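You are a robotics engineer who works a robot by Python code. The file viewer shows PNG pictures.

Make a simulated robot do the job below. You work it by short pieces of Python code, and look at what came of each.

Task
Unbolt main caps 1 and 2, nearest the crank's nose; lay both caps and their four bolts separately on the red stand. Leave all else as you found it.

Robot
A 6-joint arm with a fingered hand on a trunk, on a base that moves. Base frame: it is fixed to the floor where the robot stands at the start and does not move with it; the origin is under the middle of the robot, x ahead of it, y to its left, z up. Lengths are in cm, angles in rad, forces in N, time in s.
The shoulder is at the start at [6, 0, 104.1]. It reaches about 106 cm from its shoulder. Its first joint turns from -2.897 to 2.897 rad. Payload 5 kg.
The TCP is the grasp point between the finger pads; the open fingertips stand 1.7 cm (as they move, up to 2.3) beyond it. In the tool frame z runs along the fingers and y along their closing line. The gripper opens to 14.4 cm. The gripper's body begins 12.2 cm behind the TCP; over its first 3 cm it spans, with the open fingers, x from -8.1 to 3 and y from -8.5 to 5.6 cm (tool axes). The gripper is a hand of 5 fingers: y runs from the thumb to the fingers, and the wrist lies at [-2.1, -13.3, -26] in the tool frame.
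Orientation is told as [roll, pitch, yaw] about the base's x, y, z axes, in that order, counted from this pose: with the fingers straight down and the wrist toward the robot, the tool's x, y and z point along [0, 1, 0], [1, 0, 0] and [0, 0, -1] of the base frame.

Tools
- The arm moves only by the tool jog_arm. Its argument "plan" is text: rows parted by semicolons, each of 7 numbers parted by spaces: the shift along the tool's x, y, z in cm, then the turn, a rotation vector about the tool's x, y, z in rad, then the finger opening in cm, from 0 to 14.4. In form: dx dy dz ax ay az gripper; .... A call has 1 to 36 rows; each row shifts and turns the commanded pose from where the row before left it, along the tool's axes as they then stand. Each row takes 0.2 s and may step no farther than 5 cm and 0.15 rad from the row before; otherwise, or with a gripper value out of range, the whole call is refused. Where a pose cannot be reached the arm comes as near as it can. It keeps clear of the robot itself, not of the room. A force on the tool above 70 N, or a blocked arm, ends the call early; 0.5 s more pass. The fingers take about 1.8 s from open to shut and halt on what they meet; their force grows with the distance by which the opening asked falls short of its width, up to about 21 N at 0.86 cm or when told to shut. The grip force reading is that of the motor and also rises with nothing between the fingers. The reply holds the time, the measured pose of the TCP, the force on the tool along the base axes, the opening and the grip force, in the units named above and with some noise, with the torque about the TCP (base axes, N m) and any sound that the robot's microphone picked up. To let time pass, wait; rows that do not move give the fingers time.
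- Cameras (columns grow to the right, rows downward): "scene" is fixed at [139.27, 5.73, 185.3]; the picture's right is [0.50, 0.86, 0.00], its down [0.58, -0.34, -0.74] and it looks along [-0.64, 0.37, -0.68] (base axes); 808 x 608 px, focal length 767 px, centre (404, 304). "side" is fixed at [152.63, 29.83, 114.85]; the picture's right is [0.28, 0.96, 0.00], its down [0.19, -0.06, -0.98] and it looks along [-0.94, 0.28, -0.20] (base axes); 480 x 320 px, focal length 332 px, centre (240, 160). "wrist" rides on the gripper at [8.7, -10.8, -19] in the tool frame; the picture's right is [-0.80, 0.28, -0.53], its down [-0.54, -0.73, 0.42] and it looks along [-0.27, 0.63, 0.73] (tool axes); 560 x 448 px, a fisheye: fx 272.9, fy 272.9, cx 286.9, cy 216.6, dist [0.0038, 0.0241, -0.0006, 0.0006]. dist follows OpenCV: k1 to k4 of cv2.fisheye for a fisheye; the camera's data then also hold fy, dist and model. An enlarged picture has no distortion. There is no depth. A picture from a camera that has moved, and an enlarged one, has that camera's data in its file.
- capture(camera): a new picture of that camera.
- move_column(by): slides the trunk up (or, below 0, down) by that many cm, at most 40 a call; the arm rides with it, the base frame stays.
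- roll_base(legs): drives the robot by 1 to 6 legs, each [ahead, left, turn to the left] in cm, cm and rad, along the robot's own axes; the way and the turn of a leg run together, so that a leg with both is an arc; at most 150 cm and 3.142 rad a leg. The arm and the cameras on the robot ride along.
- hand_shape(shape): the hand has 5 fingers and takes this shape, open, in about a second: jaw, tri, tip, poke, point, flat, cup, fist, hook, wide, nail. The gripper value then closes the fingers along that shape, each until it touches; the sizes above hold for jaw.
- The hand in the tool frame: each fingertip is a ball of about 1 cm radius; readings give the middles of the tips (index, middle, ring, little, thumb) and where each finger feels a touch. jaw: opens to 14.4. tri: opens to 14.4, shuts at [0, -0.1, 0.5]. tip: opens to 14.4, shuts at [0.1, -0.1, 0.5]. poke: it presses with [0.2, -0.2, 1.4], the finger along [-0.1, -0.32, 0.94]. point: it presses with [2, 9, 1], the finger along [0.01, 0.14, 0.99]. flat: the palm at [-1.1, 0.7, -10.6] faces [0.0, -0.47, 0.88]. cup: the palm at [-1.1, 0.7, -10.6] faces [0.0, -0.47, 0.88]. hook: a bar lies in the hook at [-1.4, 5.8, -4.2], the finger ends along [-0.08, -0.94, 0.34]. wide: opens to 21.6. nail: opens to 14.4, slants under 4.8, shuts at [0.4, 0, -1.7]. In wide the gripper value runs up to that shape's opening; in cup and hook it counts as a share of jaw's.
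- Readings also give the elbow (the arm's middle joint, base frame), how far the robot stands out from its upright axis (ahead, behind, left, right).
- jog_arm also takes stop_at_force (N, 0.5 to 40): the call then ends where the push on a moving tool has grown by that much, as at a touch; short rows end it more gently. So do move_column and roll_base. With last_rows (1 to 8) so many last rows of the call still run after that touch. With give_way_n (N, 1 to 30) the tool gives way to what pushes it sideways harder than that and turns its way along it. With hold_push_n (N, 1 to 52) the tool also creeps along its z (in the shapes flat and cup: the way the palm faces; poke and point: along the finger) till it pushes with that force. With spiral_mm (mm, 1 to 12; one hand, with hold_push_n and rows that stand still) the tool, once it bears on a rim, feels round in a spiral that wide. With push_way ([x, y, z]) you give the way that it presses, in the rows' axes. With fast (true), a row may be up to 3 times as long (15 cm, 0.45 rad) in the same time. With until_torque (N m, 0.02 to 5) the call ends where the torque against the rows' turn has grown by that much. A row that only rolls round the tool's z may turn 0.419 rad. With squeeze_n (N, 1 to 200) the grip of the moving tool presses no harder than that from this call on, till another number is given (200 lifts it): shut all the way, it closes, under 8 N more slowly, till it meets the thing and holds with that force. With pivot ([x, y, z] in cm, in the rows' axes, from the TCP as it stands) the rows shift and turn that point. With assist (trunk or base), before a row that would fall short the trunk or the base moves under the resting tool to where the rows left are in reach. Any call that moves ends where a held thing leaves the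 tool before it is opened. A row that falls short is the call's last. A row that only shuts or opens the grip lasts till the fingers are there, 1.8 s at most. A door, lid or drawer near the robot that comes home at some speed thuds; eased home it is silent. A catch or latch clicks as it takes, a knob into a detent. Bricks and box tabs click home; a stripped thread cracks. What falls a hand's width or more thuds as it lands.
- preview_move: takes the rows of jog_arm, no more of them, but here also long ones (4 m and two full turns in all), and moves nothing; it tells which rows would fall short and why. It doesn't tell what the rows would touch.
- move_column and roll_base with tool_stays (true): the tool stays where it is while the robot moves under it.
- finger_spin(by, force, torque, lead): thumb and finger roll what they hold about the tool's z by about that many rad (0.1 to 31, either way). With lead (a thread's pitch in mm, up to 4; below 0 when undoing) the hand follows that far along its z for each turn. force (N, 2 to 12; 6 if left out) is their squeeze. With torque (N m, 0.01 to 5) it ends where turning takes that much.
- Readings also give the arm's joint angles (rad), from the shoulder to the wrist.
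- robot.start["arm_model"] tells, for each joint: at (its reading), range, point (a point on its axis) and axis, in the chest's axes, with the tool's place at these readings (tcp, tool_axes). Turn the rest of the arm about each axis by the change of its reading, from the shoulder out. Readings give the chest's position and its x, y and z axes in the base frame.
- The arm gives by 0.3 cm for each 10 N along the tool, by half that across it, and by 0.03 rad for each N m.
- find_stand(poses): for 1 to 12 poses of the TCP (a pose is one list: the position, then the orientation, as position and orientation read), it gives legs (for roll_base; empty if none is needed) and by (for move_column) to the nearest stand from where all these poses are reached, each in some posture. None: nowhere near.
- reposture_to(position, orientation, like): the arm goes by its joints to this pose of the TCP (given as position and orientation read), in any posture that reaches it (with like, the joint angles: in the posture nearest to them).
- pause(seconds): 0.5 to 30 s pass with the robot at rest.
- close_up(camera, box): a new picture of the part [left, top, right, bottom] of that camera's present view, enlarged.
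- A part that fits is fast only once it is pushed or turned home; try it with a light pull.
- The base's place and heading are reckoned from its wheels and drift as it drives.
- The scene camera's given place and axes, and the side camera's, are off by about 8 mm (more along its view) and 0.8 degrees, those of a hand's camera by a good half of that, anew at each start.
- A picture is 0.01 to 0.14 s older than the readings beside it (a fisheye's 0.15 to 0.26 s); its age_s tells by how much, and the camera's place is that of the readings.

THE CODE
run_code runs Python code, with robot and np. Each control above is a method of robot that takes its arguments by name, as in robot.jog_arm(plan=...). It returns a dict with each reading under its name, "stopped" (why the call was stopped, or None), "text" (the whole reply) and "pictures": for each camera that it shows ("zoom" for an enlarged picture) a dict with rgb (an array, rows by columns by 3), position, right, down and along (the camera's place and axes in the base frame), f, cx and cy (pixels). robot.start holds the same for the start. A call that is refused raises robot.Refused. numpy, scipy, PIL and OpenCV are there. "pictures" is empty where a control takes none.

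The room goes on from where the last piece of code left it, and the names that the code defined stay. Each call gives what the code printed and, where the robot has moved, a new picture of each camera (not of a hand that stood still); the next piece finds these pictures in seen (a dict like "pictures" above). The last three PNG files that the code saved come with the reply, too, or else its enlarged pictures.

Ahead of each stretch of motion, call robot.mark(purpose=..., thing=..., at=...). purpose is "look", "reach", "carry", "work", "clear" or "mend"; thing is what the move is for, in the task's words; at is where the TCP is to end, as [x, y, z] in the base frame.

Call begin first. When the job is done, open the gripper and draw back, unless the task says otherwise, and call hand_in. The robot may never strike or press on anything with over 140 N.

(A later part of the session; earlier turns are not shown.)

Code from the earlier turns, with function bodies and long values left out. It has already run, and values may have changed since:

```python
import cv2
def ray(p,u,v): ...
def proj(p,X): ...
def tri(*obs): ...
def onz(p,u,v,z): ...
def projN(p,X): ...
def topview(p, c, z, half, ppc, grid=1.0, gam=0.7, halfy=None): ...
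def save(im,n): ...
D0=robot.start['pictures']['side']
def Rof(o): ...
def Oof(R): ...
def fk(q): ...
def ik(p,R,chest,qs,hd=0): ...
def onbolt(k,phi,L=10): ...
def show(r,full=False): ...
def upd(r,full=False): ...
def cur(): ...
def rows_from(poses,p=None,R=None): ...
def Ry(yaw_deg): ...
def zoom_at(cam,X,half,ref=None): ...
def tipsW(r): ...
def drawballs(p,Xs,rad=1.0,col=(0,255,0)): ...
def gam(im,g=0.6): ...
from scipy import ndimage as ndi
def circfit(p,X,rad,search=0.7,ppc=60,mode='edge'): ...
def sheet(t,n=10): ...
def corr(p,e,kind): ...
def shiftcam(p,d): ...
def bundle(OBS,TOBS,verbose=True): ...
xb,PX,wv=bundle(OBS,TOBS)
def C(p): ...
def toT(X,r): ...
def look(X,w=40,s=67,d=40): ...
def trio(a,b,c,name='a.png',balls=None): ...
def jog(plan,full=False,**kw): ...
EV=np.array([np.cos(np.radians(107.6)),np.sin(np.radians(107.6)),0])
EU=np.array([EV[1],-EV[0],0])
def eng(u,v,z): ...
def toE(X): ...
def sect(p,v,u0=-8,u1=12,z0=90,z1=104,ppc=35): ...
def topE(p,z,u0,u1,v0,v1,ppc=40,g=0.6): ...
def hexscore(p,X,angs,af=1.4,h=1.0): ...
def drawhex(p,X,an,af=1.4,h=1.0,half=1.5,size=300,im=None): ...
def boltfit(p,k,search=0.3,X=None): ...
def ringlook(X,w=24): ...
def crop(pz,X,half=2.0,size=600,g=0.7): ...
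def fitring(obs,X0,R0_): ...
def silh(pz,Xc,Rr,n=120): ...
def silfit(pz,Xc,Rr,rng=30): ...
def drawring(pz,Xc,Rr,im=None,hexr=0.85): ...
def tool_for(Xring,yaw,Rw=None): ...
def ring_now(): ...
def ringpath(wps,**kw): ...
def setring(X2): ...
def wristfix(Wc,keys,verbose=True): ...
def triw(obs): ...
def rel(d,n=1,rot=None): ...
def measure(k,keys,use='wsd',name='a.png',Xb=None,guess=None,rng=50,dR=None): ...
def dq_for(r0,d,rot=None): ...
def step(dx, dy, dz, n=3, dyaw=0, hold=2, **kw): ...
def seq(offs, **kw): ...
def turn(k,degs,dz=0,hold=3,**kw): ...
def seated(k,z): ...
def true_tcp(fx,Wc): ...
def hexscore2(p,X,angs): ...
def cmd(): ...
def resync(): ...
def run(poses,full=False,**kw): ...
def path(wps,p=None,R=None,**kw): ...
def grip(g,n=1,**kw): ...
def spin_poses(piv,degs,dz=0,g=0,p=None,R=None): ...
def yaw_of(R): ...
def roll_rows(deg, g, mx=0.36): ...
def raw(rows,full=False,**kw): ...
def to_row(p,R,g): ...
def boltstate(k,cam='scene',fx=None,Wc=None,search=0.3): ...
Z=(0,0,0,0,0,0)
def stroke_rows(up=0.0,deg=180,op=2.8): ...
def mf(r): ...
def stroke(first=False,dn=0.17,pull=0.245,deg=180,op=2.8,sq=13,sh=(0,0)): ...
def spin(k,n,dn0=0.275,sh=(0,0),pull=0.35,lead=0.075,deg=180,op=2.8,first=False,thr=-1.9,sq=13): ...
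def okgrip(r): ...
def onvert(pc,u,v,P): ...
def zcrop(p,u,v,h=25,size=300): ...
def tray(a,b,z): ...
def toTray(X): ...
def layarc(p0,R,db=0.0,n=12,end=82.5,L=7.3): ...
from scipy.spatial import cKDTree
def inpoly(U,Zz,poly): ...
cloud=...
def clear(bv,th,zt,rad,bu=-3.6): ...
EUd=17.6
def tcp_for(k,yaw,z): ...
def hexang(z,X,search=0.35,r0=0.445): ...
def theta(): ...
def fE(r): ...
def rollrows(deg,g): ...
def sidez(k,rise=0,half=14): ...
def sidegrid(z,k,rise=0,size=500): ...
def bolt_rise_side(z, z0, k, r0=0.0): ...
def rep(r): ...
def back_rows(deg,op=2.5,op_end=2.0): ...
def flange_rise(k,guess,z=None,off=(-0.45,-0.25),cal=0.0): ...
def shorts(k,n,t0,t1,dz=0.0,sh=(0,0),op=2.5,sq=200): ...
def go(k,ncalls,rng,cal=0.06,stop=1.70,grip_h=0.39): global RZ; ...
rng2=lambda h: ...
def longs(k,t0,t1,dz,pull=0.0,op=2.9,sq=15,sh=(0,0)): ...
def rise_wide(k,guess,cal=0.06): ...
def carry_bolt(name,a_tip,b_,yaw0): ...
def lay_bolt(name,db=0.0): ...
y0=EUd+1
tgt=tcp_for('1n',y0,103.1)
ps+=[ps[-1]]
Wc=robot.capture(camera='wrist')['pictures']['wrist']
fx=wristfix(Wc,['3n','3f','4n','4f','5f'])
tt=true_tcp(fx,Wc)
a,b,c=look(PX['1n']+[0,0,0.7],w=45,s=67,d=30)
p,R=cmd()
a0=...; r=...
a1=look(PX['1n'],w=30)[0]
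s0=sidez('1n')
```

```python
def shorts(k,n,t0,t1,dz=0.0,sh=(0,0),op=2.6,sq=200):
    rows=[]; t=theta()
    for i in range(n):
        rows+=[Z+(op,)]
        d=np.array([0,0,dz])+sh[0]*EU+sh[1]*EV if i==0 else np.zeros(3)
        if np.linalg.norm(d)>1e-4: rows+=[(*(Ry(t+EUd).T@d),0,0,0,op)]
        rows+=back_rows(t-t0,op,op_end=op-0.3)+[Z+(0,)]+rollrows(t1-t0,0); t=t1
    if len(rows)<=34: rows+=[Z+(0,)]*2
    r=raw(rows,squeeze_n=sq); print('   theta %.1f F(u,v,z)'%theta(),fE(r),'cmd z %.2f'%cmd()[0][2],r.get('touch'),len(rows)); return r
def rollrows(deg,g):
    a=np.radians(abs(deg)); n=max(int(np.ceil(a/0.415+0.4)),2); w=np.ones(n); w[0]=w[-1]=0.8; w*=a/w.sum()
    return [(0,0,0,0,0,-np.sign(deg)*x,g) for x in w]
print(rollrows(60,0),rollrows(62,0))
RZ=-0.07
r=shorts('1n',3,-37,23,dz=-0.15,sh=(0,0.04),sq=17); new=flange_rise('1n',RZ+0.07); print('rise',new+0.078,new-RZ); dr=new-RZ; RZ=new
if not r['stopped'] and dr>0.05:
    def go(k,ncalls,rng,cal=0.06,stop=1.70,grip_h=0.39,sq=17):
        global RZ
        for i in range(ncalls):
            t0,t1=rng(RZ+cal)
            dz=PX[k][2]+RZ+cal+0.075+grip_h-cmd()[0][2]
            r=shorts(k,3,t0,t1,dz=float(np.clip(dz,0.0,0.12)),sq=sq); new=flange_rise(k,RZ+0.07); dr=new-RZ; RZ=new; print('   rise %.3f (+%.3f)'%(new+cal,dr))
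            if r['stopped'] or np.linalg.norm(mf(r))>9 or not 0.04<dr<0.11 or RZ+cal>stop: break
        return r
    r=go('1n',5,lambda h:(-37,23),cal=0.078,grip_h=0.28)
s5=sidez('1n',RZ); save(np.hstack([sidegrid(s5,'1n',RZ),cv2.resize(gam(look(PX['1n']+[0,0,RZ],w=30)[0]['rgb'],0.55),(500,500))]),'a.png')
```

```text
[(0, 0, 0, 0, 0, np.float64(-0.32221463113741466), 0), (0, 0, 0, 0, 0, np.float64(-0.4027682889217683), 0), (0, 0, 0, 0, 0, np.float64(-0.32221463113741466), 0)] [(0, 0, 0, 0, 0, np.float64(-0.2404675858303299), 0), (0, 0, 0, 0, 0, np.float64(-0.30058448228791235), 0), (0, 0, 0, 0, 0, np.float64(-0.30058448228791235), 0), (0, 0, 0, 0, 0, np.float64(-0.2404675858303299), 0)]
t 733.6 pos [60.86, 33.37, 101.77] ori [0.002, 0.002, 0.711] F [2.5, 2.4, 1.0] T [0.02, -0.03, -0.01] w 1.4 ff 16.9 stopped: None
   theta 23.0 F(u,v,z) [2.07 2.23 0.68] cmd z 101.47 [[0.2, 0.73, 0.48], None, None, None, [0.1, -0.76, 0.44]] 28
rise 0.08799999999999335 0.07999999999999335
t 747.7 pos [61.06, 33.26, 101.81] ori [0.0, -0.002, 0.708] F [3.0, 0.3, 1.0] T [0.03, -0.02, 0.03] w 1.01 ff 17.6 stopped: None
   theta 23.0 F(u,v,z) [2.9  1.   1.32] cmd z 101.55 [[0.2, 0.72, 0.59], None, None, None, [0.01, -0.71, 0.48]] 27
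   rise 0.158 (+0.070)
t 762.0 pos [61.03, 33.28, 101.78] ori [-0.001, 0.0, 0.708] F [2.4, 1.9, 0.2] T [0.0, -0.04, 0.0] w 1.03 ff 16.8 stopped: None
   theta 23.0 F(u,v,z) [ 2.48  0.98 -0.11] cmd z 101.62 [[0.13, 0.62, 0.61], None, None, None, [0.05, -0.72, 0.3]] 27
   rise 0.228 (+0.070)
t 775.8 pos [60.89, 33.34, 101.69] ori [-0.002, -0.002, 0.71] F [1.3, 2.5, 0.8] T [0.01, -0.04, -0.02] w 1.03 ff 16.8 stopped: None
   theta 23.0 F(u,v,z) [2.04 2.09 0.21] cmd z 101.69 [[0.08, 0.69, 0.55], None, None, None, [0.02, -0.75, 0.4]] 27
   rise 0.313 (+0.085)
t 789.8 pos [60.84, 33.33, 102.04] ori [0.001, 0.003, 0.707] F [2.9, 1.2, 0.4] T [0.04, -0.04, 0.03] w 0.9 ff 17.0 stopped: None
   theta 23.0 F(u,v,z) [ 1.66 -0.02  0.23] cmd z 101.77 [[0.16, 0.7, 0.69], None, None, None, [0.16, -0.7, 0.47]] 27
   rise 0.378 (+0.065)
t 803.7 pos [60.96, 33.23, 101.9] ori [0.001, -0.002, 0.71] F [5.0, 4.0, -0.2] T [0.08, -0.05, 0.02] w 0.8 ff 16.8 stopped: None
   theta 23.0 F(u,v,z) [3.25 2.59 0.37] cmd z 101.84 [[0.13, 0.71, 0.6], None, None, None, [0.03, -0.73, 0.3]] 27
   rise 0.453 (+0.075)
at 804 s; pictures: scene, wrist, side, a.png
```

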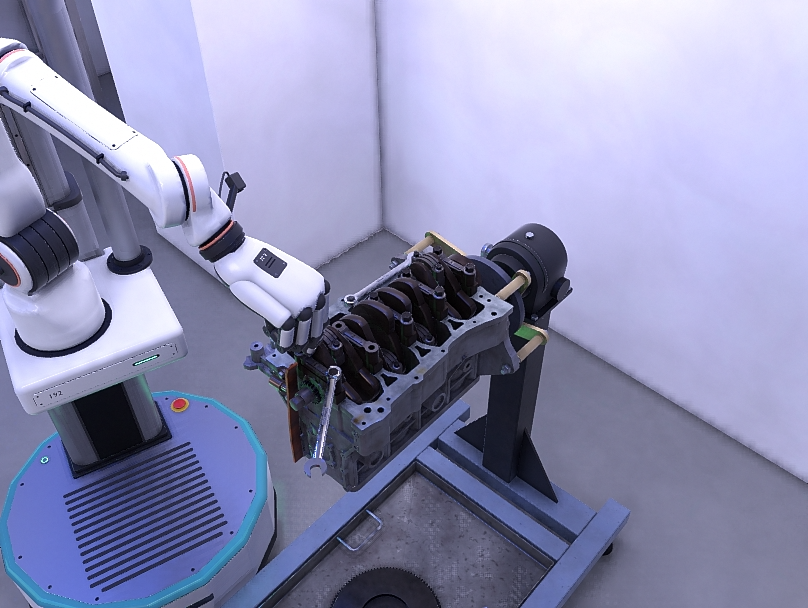

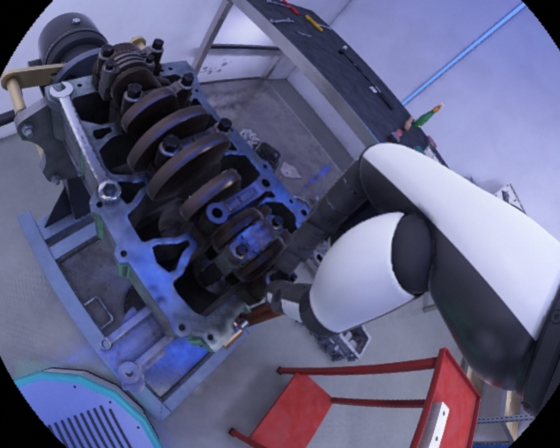

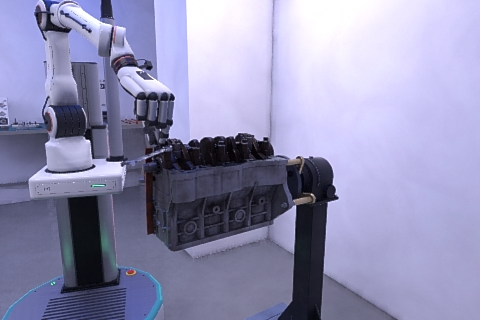

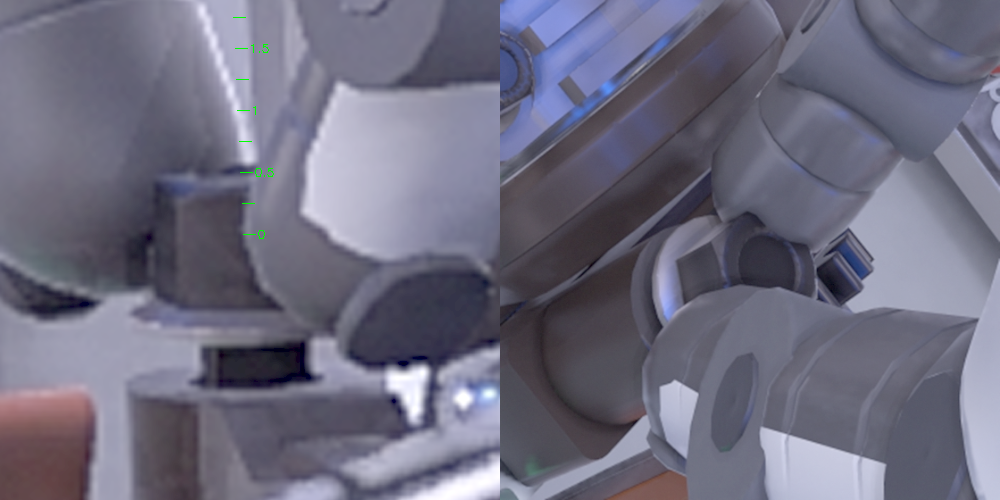

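```python
r=shorts('1n',3,-37,23,dz=0.075,sh=(0.06,0.03),sq=17); new=flange_rise('1n',RZ+0.07); print('rise',new+0.078,new-RZ); dr=new-RZ; RZ=new
if not r['stopped'] and dr>0.04: r=go('1n',8,lambda h:(-37,23),cal=0.078,grip_h=0.28,stop=1.08)
s5=sidez('1n',RZ); save(np.hstack([sidegrid(s5,'1n',RZ),cv2.resize(gam(look(PX['1n']+[0,0,RZ],w=30)[0]['rgb'],0.55),(500,500))]),'a.png')
```

```text
t 818.2 pos [60.93, 33.34, 102.11] ori [0.001, -0.002, 0.711] F [3.6, 2.6, -0.1] T [0.03, -0.06, -0.04] w 0.56 ff 16.8 stopped: None
   theta 23.0 F(u,v,z) [ 3.08  1.69 -0.12] cmd z 101.91 [[0.12, 0.68, 0.61], None, None, None, [-0.04, -0.71, 0.37]] 27
rise 0.42299999999997445 -0.029999999999999916
at 818 s; pictures: scene, wrist, side, a.png
```

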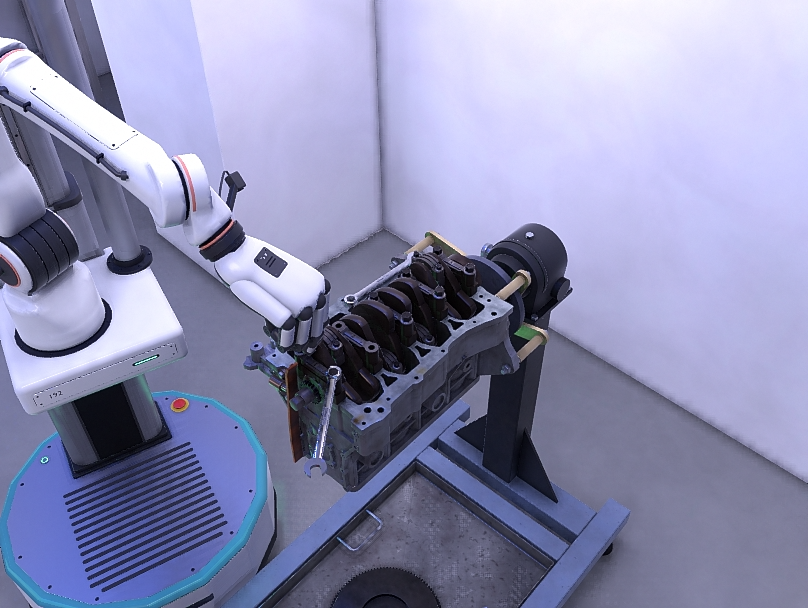

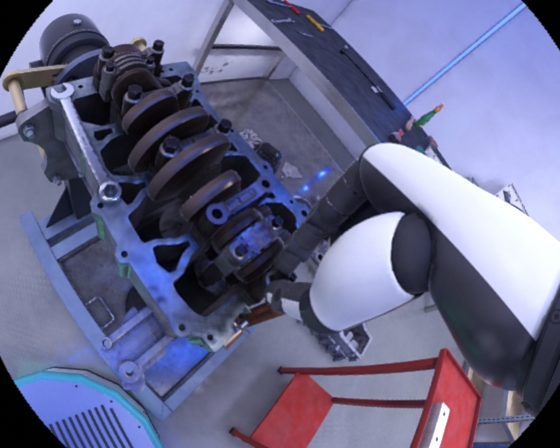

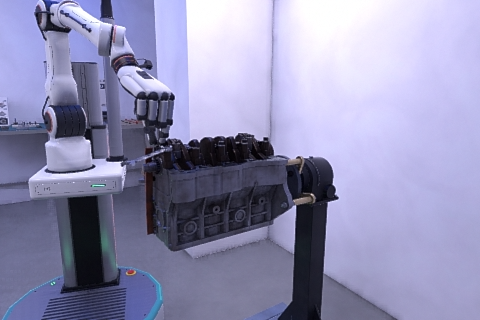

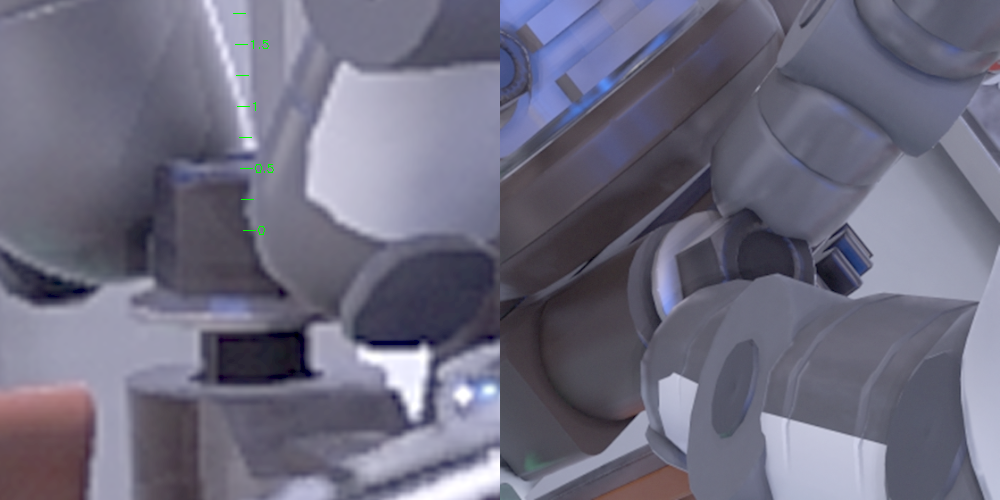

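```python
def flange_rise(k,guess,z=None,off=(-0.2,0.25),cal=0.0):
    z=z or C(zoom_at('side',PX[k]+[0,0,guess-0.5],40,D0))
    rt=np.array(z['right']).copy(); rt[2]=0; rt/=np.linalg.norm(rt)
    hs=np.arange(guess-1.3-0.3,guess-1.3+0.3,0.005); g=gam(z['rgb'],0.5).astype(float).mean(2); pr=0
    for o in np.linspace(*off,6):
        P=PX[k]+o*rt+hs[:,None]*np.array([0,0,1.]); u,v=projN(z,P); pr=pr+ndi.map_coordinates(g,[v,u],order=3)
    d=ndi.gaussian_filter1d(pr,6,order=1); return hs[d.argmax()]+1.3+cal
RZ=flange_rise('1n',0.5); CAL1=0.528-RZ; print(RZ,CAL1)
r=go('1n',8,lambda h:(-37,23),cal=CAL1,grip_h=0.28,stop=1.08)
s5=sidez('1n',RZ); save(np.hstack([sidegrid(s5,'1n',RZ),cv2.resize(gam(look(PX['1n']+[0,0,RZ],w=30)[0]['rgb'],0.55),(500,500))]),'a.png')
```

```text
0.4899999999999938 0.03800000000000625
t 831.7 pos [60.86, 33.34, 102.1] ori [-0.004, -0.002, 0.708] F [1.8, 1.1, -0.8] T [0.03, -0.02, 0.0] w 0.78 ff 17.1 stopped: None
   theta 23.0 F(u,v,z) [1.72 1.75 0.05] cmd z 101.99 [[0.22, 0.75, 0.61], None, None, None, [0.07, -0.66, 0.36]] 27
   rise 0.603 (+0.075)
t 844.4 pos [60.86, 33.36, 102.1] ori [0.002, -0.001, 0.713] F [0.0, 3.0, -0.2] T [0.05, -0.03, 0.03] w 1.03 ff 16.7 stopped: None
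   theta 23.0 F(u,v,z) [ 0.57  2.82 -0.03] cmd z 102.06 [[0.23, 0.71, 0.59], None, None, None, [0.1, -0.73, 0.42]] 27
   rise 0.673 (+0.070)
t 858.1 pos [60.87, 33.37, 102.28] ori [-0.001, 0.0, 0.714] F [2.0, -0.4, 0.5] T [0.0, -0.05, 0.0] w 0.78 ff 17.2 stopped: None
   theta 23.0 F(u,v,z) [ 1.18 -0.14 -0.22] cmd z 102.13 [[0.18, 0.63, 0.56], None, None, None, [0.16, -0.77, 0.41]] 27
   rise 0.758 (+0.085)
t 871.4 pos [60.84, 33.39, 102.57] ori [-0.001, -0.002, 0.714] F [-1.2, 3.7, 0.3] T [0.02, -0.03, -0.02] w 1.61 ff 17.6 stopped: None
   theta 23.0 F(u,v,z) [0.04 3.1  0.1 ] cmd z 102.22 [[0.15, 0.73, 0.47], None, None, None, [0.1, -0.71, 0.42]] 27
   rise 0.828 (+0.070)
t 885.5 pos [60.77, 33.43, 102.52] ori [0.001, 0.001, 0.713] F [-0.3, 0.9, 0.0] T [-0.01, -0.04, 0.01] w 0.93 ff 16.6 stopped: None
   theta 23.0 F(u,v,z) [-0.37  1.07 -0.03] cmd z 102.29 [[0.19, 0.72, 0.45], None, None, None, [0.02, -0.66, 0.47]] 27
   rise 0.908 (+0.080)
t 899.2 pos [60.81, 33.4, 102.48] ori [0.002, 0.001, 0.709] F [1.9, 1.6, -0.5] T [0.03, -0.06, -0.01] w 1.04 ff 17.6 stopped: None
   theta 23.0 F(u,v,z) [1.71 1.68 0.14] cmd z 102.37 [[0.09, 0.7, 0.47], None, None, None, [0.03, -0.73, 0.51]] 27
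   rise 0.983 (+0.075)
t 913.1 pos [60.83, 33.31, 102.62] ori [0.001, 0.0, 0.71] F [-0.3, 3.1, -0.1] T [0.02, -0.03, 0.0] w 0.69 ff 17.3 stopped: None
   theta 23.0 F(u,v,z) [0.76 3.6  0.54] cmd z 102.44 [[0.16, 0.63, 0.6], None, None, None, [0.04, -0.65, 0.51]] 27
   rise 1.053 (+0.070)
t 927.3 pos [60.82, 33.26, 102.7] ori [0.0, 0.0, 0.707] F [1.0, 1.2, -0.2] T [0.0, -0.01, -0.01] w 0.85 ff 17.7 stopped: None
   theta 23.0 F(u,v,z) [-0.21  2.44  1.05] cmd z 102.51 [[0.12, 0.67, 0.58], None, None, None, [0.07, -0.71, 0.51]] 27
   rise 1.138 (+0.085)
at 927 s; pictures: scene, wrist, side, a.png
```

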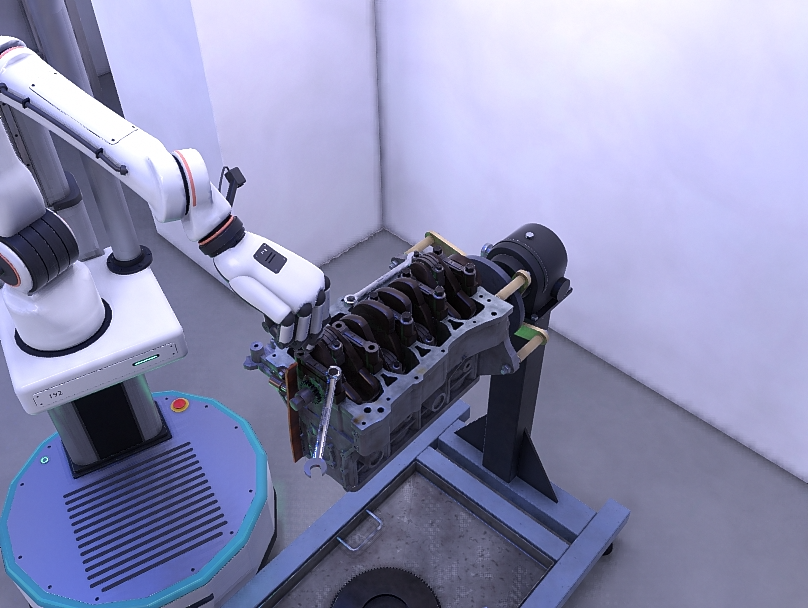

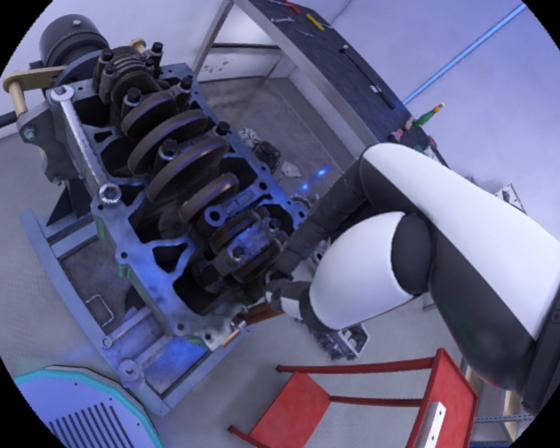

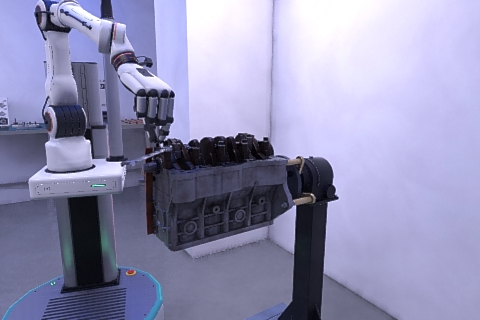

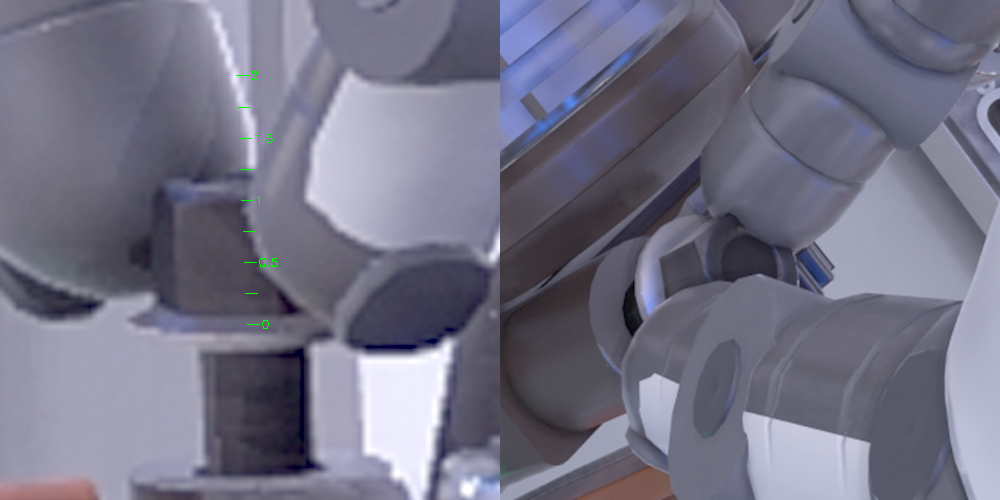

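```python
r=go('1n',8,lambda h:(-37,23),cal=CAL1,grip_h=0.25,stop=1.70)
s5=sidez('1n',RZ); save(np.hstack([sidegrid(s5,'1n',RZ),cv2.resize(gam(look(PX['1n']+[0,0,RZ],w=30)[0]['rgb'],0.55),(500,500))]),'a.png')
```

```text
t 941.1 pos [60.83, 33.27, 102.69] ori [0.003, 0.0, 0.71] F [-0.9, 1.6, 1.3] T [0.04, 0.0, 0.0] w 1.06 ff 16.6 stopped: None
   theta 23.0 F(u,v,z) [0.28 2.59 0.51] cmd z 102.57 [[0.09, 0.73, 0.49], None, None, None, [0.13, -0.7, 0.37]] 27
   rise 1.208 (+0.070)
t 955.1 pos [60.95, 33.4, 102.8] ori [-0.002, -0.002, 0.714] F [1.8, 1.5, 0.2] T [0.02, -0.02, 0.0] w 1.18 ff 16.9 stopped: None
   theta 23.0 F(u,v,z) [1.89 1.57 0.31] cmd z 102.64 [[0.1, 0.53, 0.48], None, None, None, [-0.01, -0.81, 0.52]] 27
   rise 1.298 (+0.090)
t 968.8 pos [60.93, 33.45, 102.81] ori [0.001, 0.0, 0.709] F [1.7, 1.7, -0.1] T [-0.01, 0.0, 0.01] w 1.43 ff 17.0 stopped: None
   theta 23.0 F(u,v,z) [3.95 2.36 0.38] cmd z 102.73 [[0.07, 0.59, 0.49], None, None, None, [0.08, -0.85, 0.42]] 27
   rise 1.363 (+0.065)
t 983.1 pos [60.78, 33.29, 103.01] ori [-0.002, -0.001, 0.711] F [-0.3, -1.5, 1.0] T [0.0, -0.03, 0.03] w 0.98 ff 17.0 stopped: None
   theta 23.0 F(u,v,z) [ 0.23 -0.33 -0.03] cmd z 102.79 [[0.2, 0.76, 0.62], None, None, None, [0.03, -0.73, 0.43]] 27
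   rise 1.443 (+0.080)
t 996.1 pos [60.78, 33.31, 103.04] ori [0.002, -0.004, 0.711] F [-0.7, 3.1, -0.7] T [0.03, 0.0, -0.01] w 1.11 ff 17.1 stopped: None
   theta 23.0 F(u,v,z) [-0.17  3.09  0.53] cmd z 102.87 [[0.17, 0.61, 0.49], None, None, None, [0.11, -0.73, 0.41]] 27
   rise 1.518 (+0.075)
t 1010.3 pos [60.96, 33.38, 103.12] ori [0.003, 0.001, 0.709] F [2.1, 2.4, -0.3] T [0.01, -0.03, -0.02] w 1.02 ff 17.0 stopped: None
   theta 23.0 F(u,v,z) [2.44 1.09 0.26] cmd z 102.95 [[0.15, 0.6, 0.58], None, None, None, [0.12, -0.68, 0.43]] 27
   rise 1.593 (+0.075)
t 1023.5 pos [60.94, 33.35, 103.17] ori [0.0, -0.003, 0.71] F [2.4, 1.3, -0.4] T [0.06, -0.03, 0.02] w 1.08 ff 17.6 stopped: None
   theta 23.0 F(u,v,z) [1.36 2.43 0.46] cmd z 103.02 [[0.1, 0.74, 0.46], None, None, None, [0.17, -0.73, 0.41]] 27
   rise 1.673 (+0.080)
t 1036.3 pos [60.96, 33.42, 103.36] ori [0.0, 0.0, 0.708] F [0.8, 2.4, -0.2] T [0.06, -0.02, 0.0] w 0.83 ff 16.7 stopped: None
   theta 23.0 F(u,v,z) [1.66 2.54 0.31] cmd z 103.10 [[0.11, 0.57, 0.57], None, None, None, [0.05, -0.77, 0.41]] 27
   rise 1.738 (+0.065)
at 1036 s; pictures: scene, wrist, side, a.png
```

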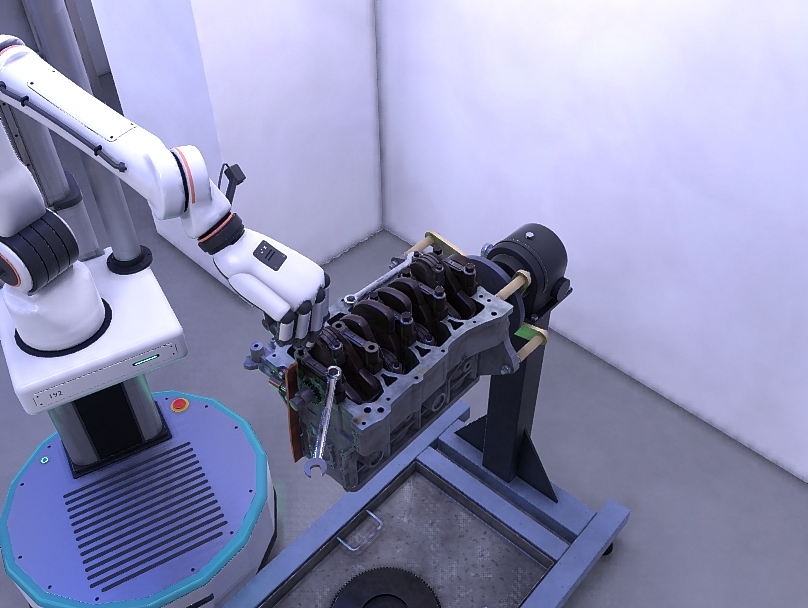

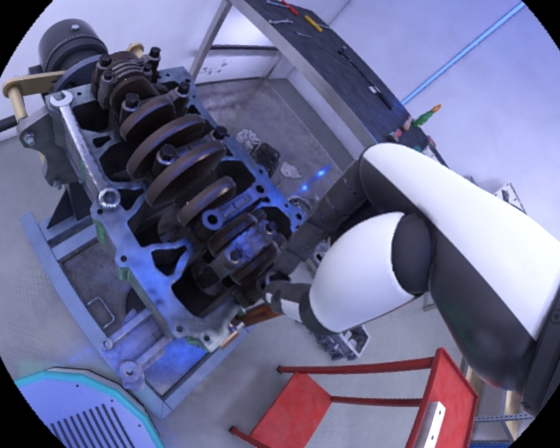

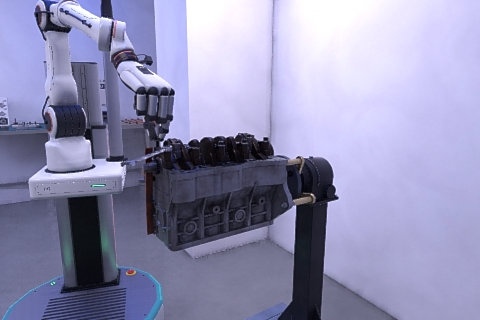

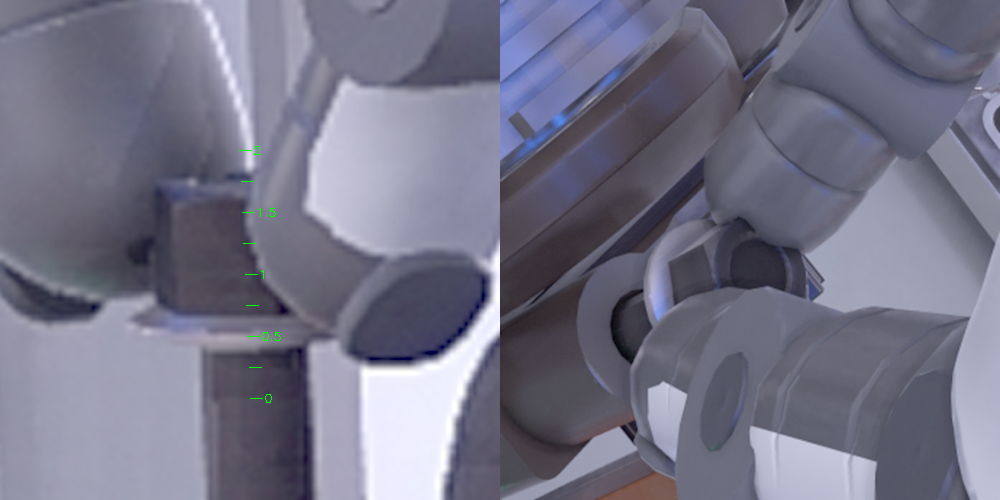

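```python
r=shorts('1n',3,-37,23,dz=0.0,sh=(0.03,0.05),sq=16); new=flange_rise('1n',RZ+0.07); print('rise',new+CAL1); RZ=new
r=raw([(0,0,-0.4,0,0,0,0),Z+(0,),Z+(0,)]); rep(r); new=flange_rise('1n',RZ+0.2); print('rise',new+CAL1,new-RZ)
s5=sidez('1n',new); save(np.hstack([sidegrid(s5,'1n',new),cv2.resize(gam(look(PX['1n']+[0,0,new],w=30)[0]['rgb'],0.55),(500,500))]),'a.png')
```

```text
t 1049.8 pos [60.91, 33.45, 103.41] ori [0.001, -0.001, 0.716] F [1.3, 0.9, -0.4] T [0.01, -0.04, 0.0] w 1.21 ff 15.5 stopped: None
   theta 23.0 F(u,v,z) [ 0.44  1.36 -0.08] cmd z 103.10 [[0.2, 0.69, 0.51], None, None, None, [0.1, -0.85, 0.44]] 27
rise 1.8179999999999976
t 1050.5 pos [60.97, 33.45, 103.63] ori [0.003, 0.0, 0.711] F [0.1, 0.3, 0.1] T [-0.01, 0.03, 0.03] w 1.21 ff 15.6 stopped: None
   theta 23.0 F(u,v,z) [ 0.07  0.11 -0.9 ] pos E [ -3.39  -0.04 103.63] [[0.19, 0.57, 0.48], None, None, None, [0.06, -0.79, 0.37]] [0.31, 1.29, 0.53] [-0.06, -1.58, 0.33]
rise 2.177999999999998 0.3600000000000003
at 1051 s; pictures: scene, wrist, side, a.png
```

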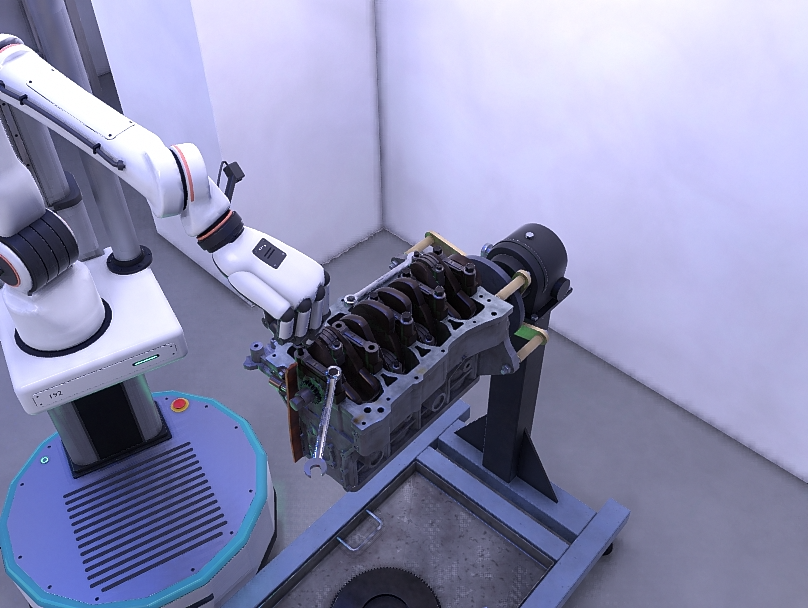

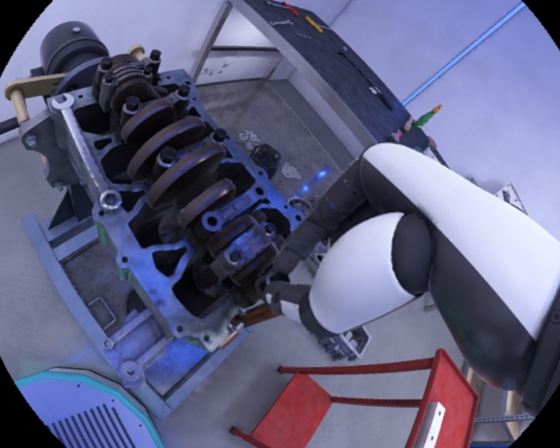

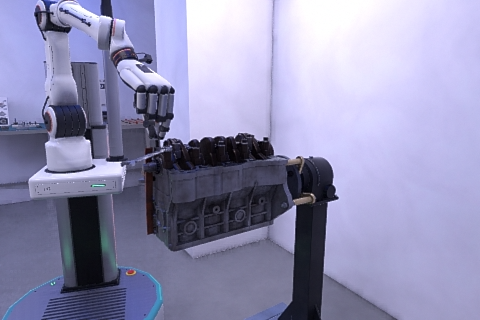

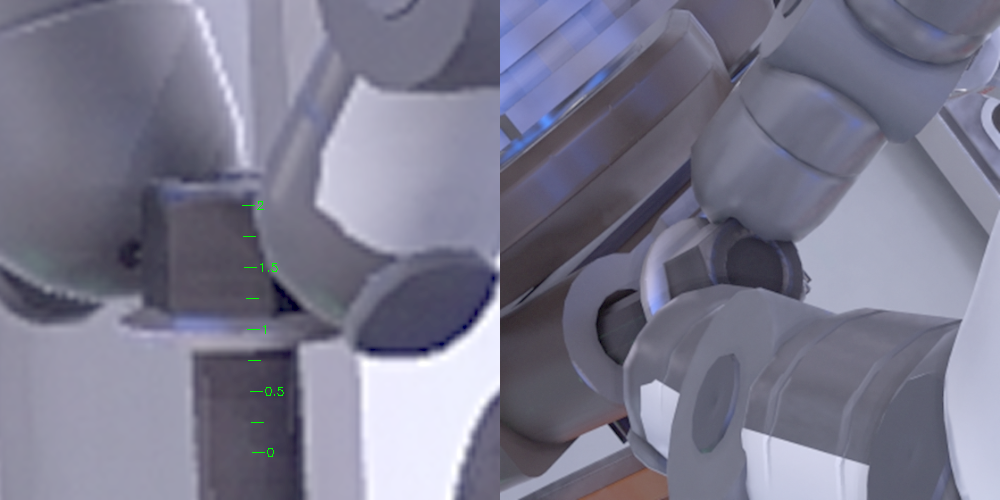

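```python
r=carry_bolt('bolt of main cap 1 (near)',12.5,15.0,EUd+23); print(toTray(cur()[0]))
if r['stopped'] and 'force' in r['stopped'] and okgrip(r) and 91.5<cur()[0][2]<92.4:
    r=lay_bolt('bolt of main cap 1 (near)')
```

```text
t 1052.9 pos [60.83, 33.37, 108.94] ori [0.001, 0.0, 0.711] F [0.7, -0.3, -1.0] T [-0.02, 0.0, 0.0] w 1.2 ff 16.5 stopped: None
t 1058.6 pos [86.54, -29.16, 93.17] ori [0.002, -0.001, -1.233] F [-0.6, 0.1, -0.2] T [0.01, 0.02, 0.03] w 1.27 ff 16.0 stopped: None
[[0.23, 0.62, 0.47], None, None, None, [0.14, -0.75, 0.38]]
t 1060.4 pos [86.53, -29.14, 91.9] ori [0.0, 0.001, -1.233] F [-0.5, -0.1, 2.1] T [0.0, 0.03, 0.01] w 1.3 ff 16.1 stopped: stopped in row 7: the force on the tool changed by as much as was asked; the commanded pose now lies on the row's line, as far along as the tool got
[[0.14, 0.62, 0.51], None, None, None, [0.19, -0.85, 0.34]]
[12.53 15.13 91.9 ]
t 1065.1 pos [79.15, -31.48, 86.4] ori [0.002, 0.001, -1.231] F [0.2, -0.5, 0.0] T [0.03, -0.06, -0.04] w 1.36 ff 12.9 stopped: None
[[0.1, 0.59, 0.51], None, None, None, [0.09, -0.85, 0.42]] [0.23, 1.32, 0.49] [0.1, -1.78, 0.23]
t 1067.0 pos [79.34, -31.52, 85.72] ori [0.002, 0.001, -1.233] F [-0.2, -1.0, 0.5] T [0.03, -0.03, -0.02] w 1.4 ff 12.9 stopped: stopped in row 7: the force on the tool changed by as much as was asked; the commanded pose now lies on the row's line, as far along as the tool got
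[[0.17, 0.56, 0.48], None, None, None, [0.11, -0.81, 0.41]]
t 1069.3 pos [79.33, -31.48, 90.78] ori [0.0, 0.001, -1.233] F [-0.2, 0.2, 0.1] T [0.03, -0.01, -0.02] w 2.51 ff 0.1 stopped: None
at 1069 s; pictures: scene, wrist, side, a.png
```

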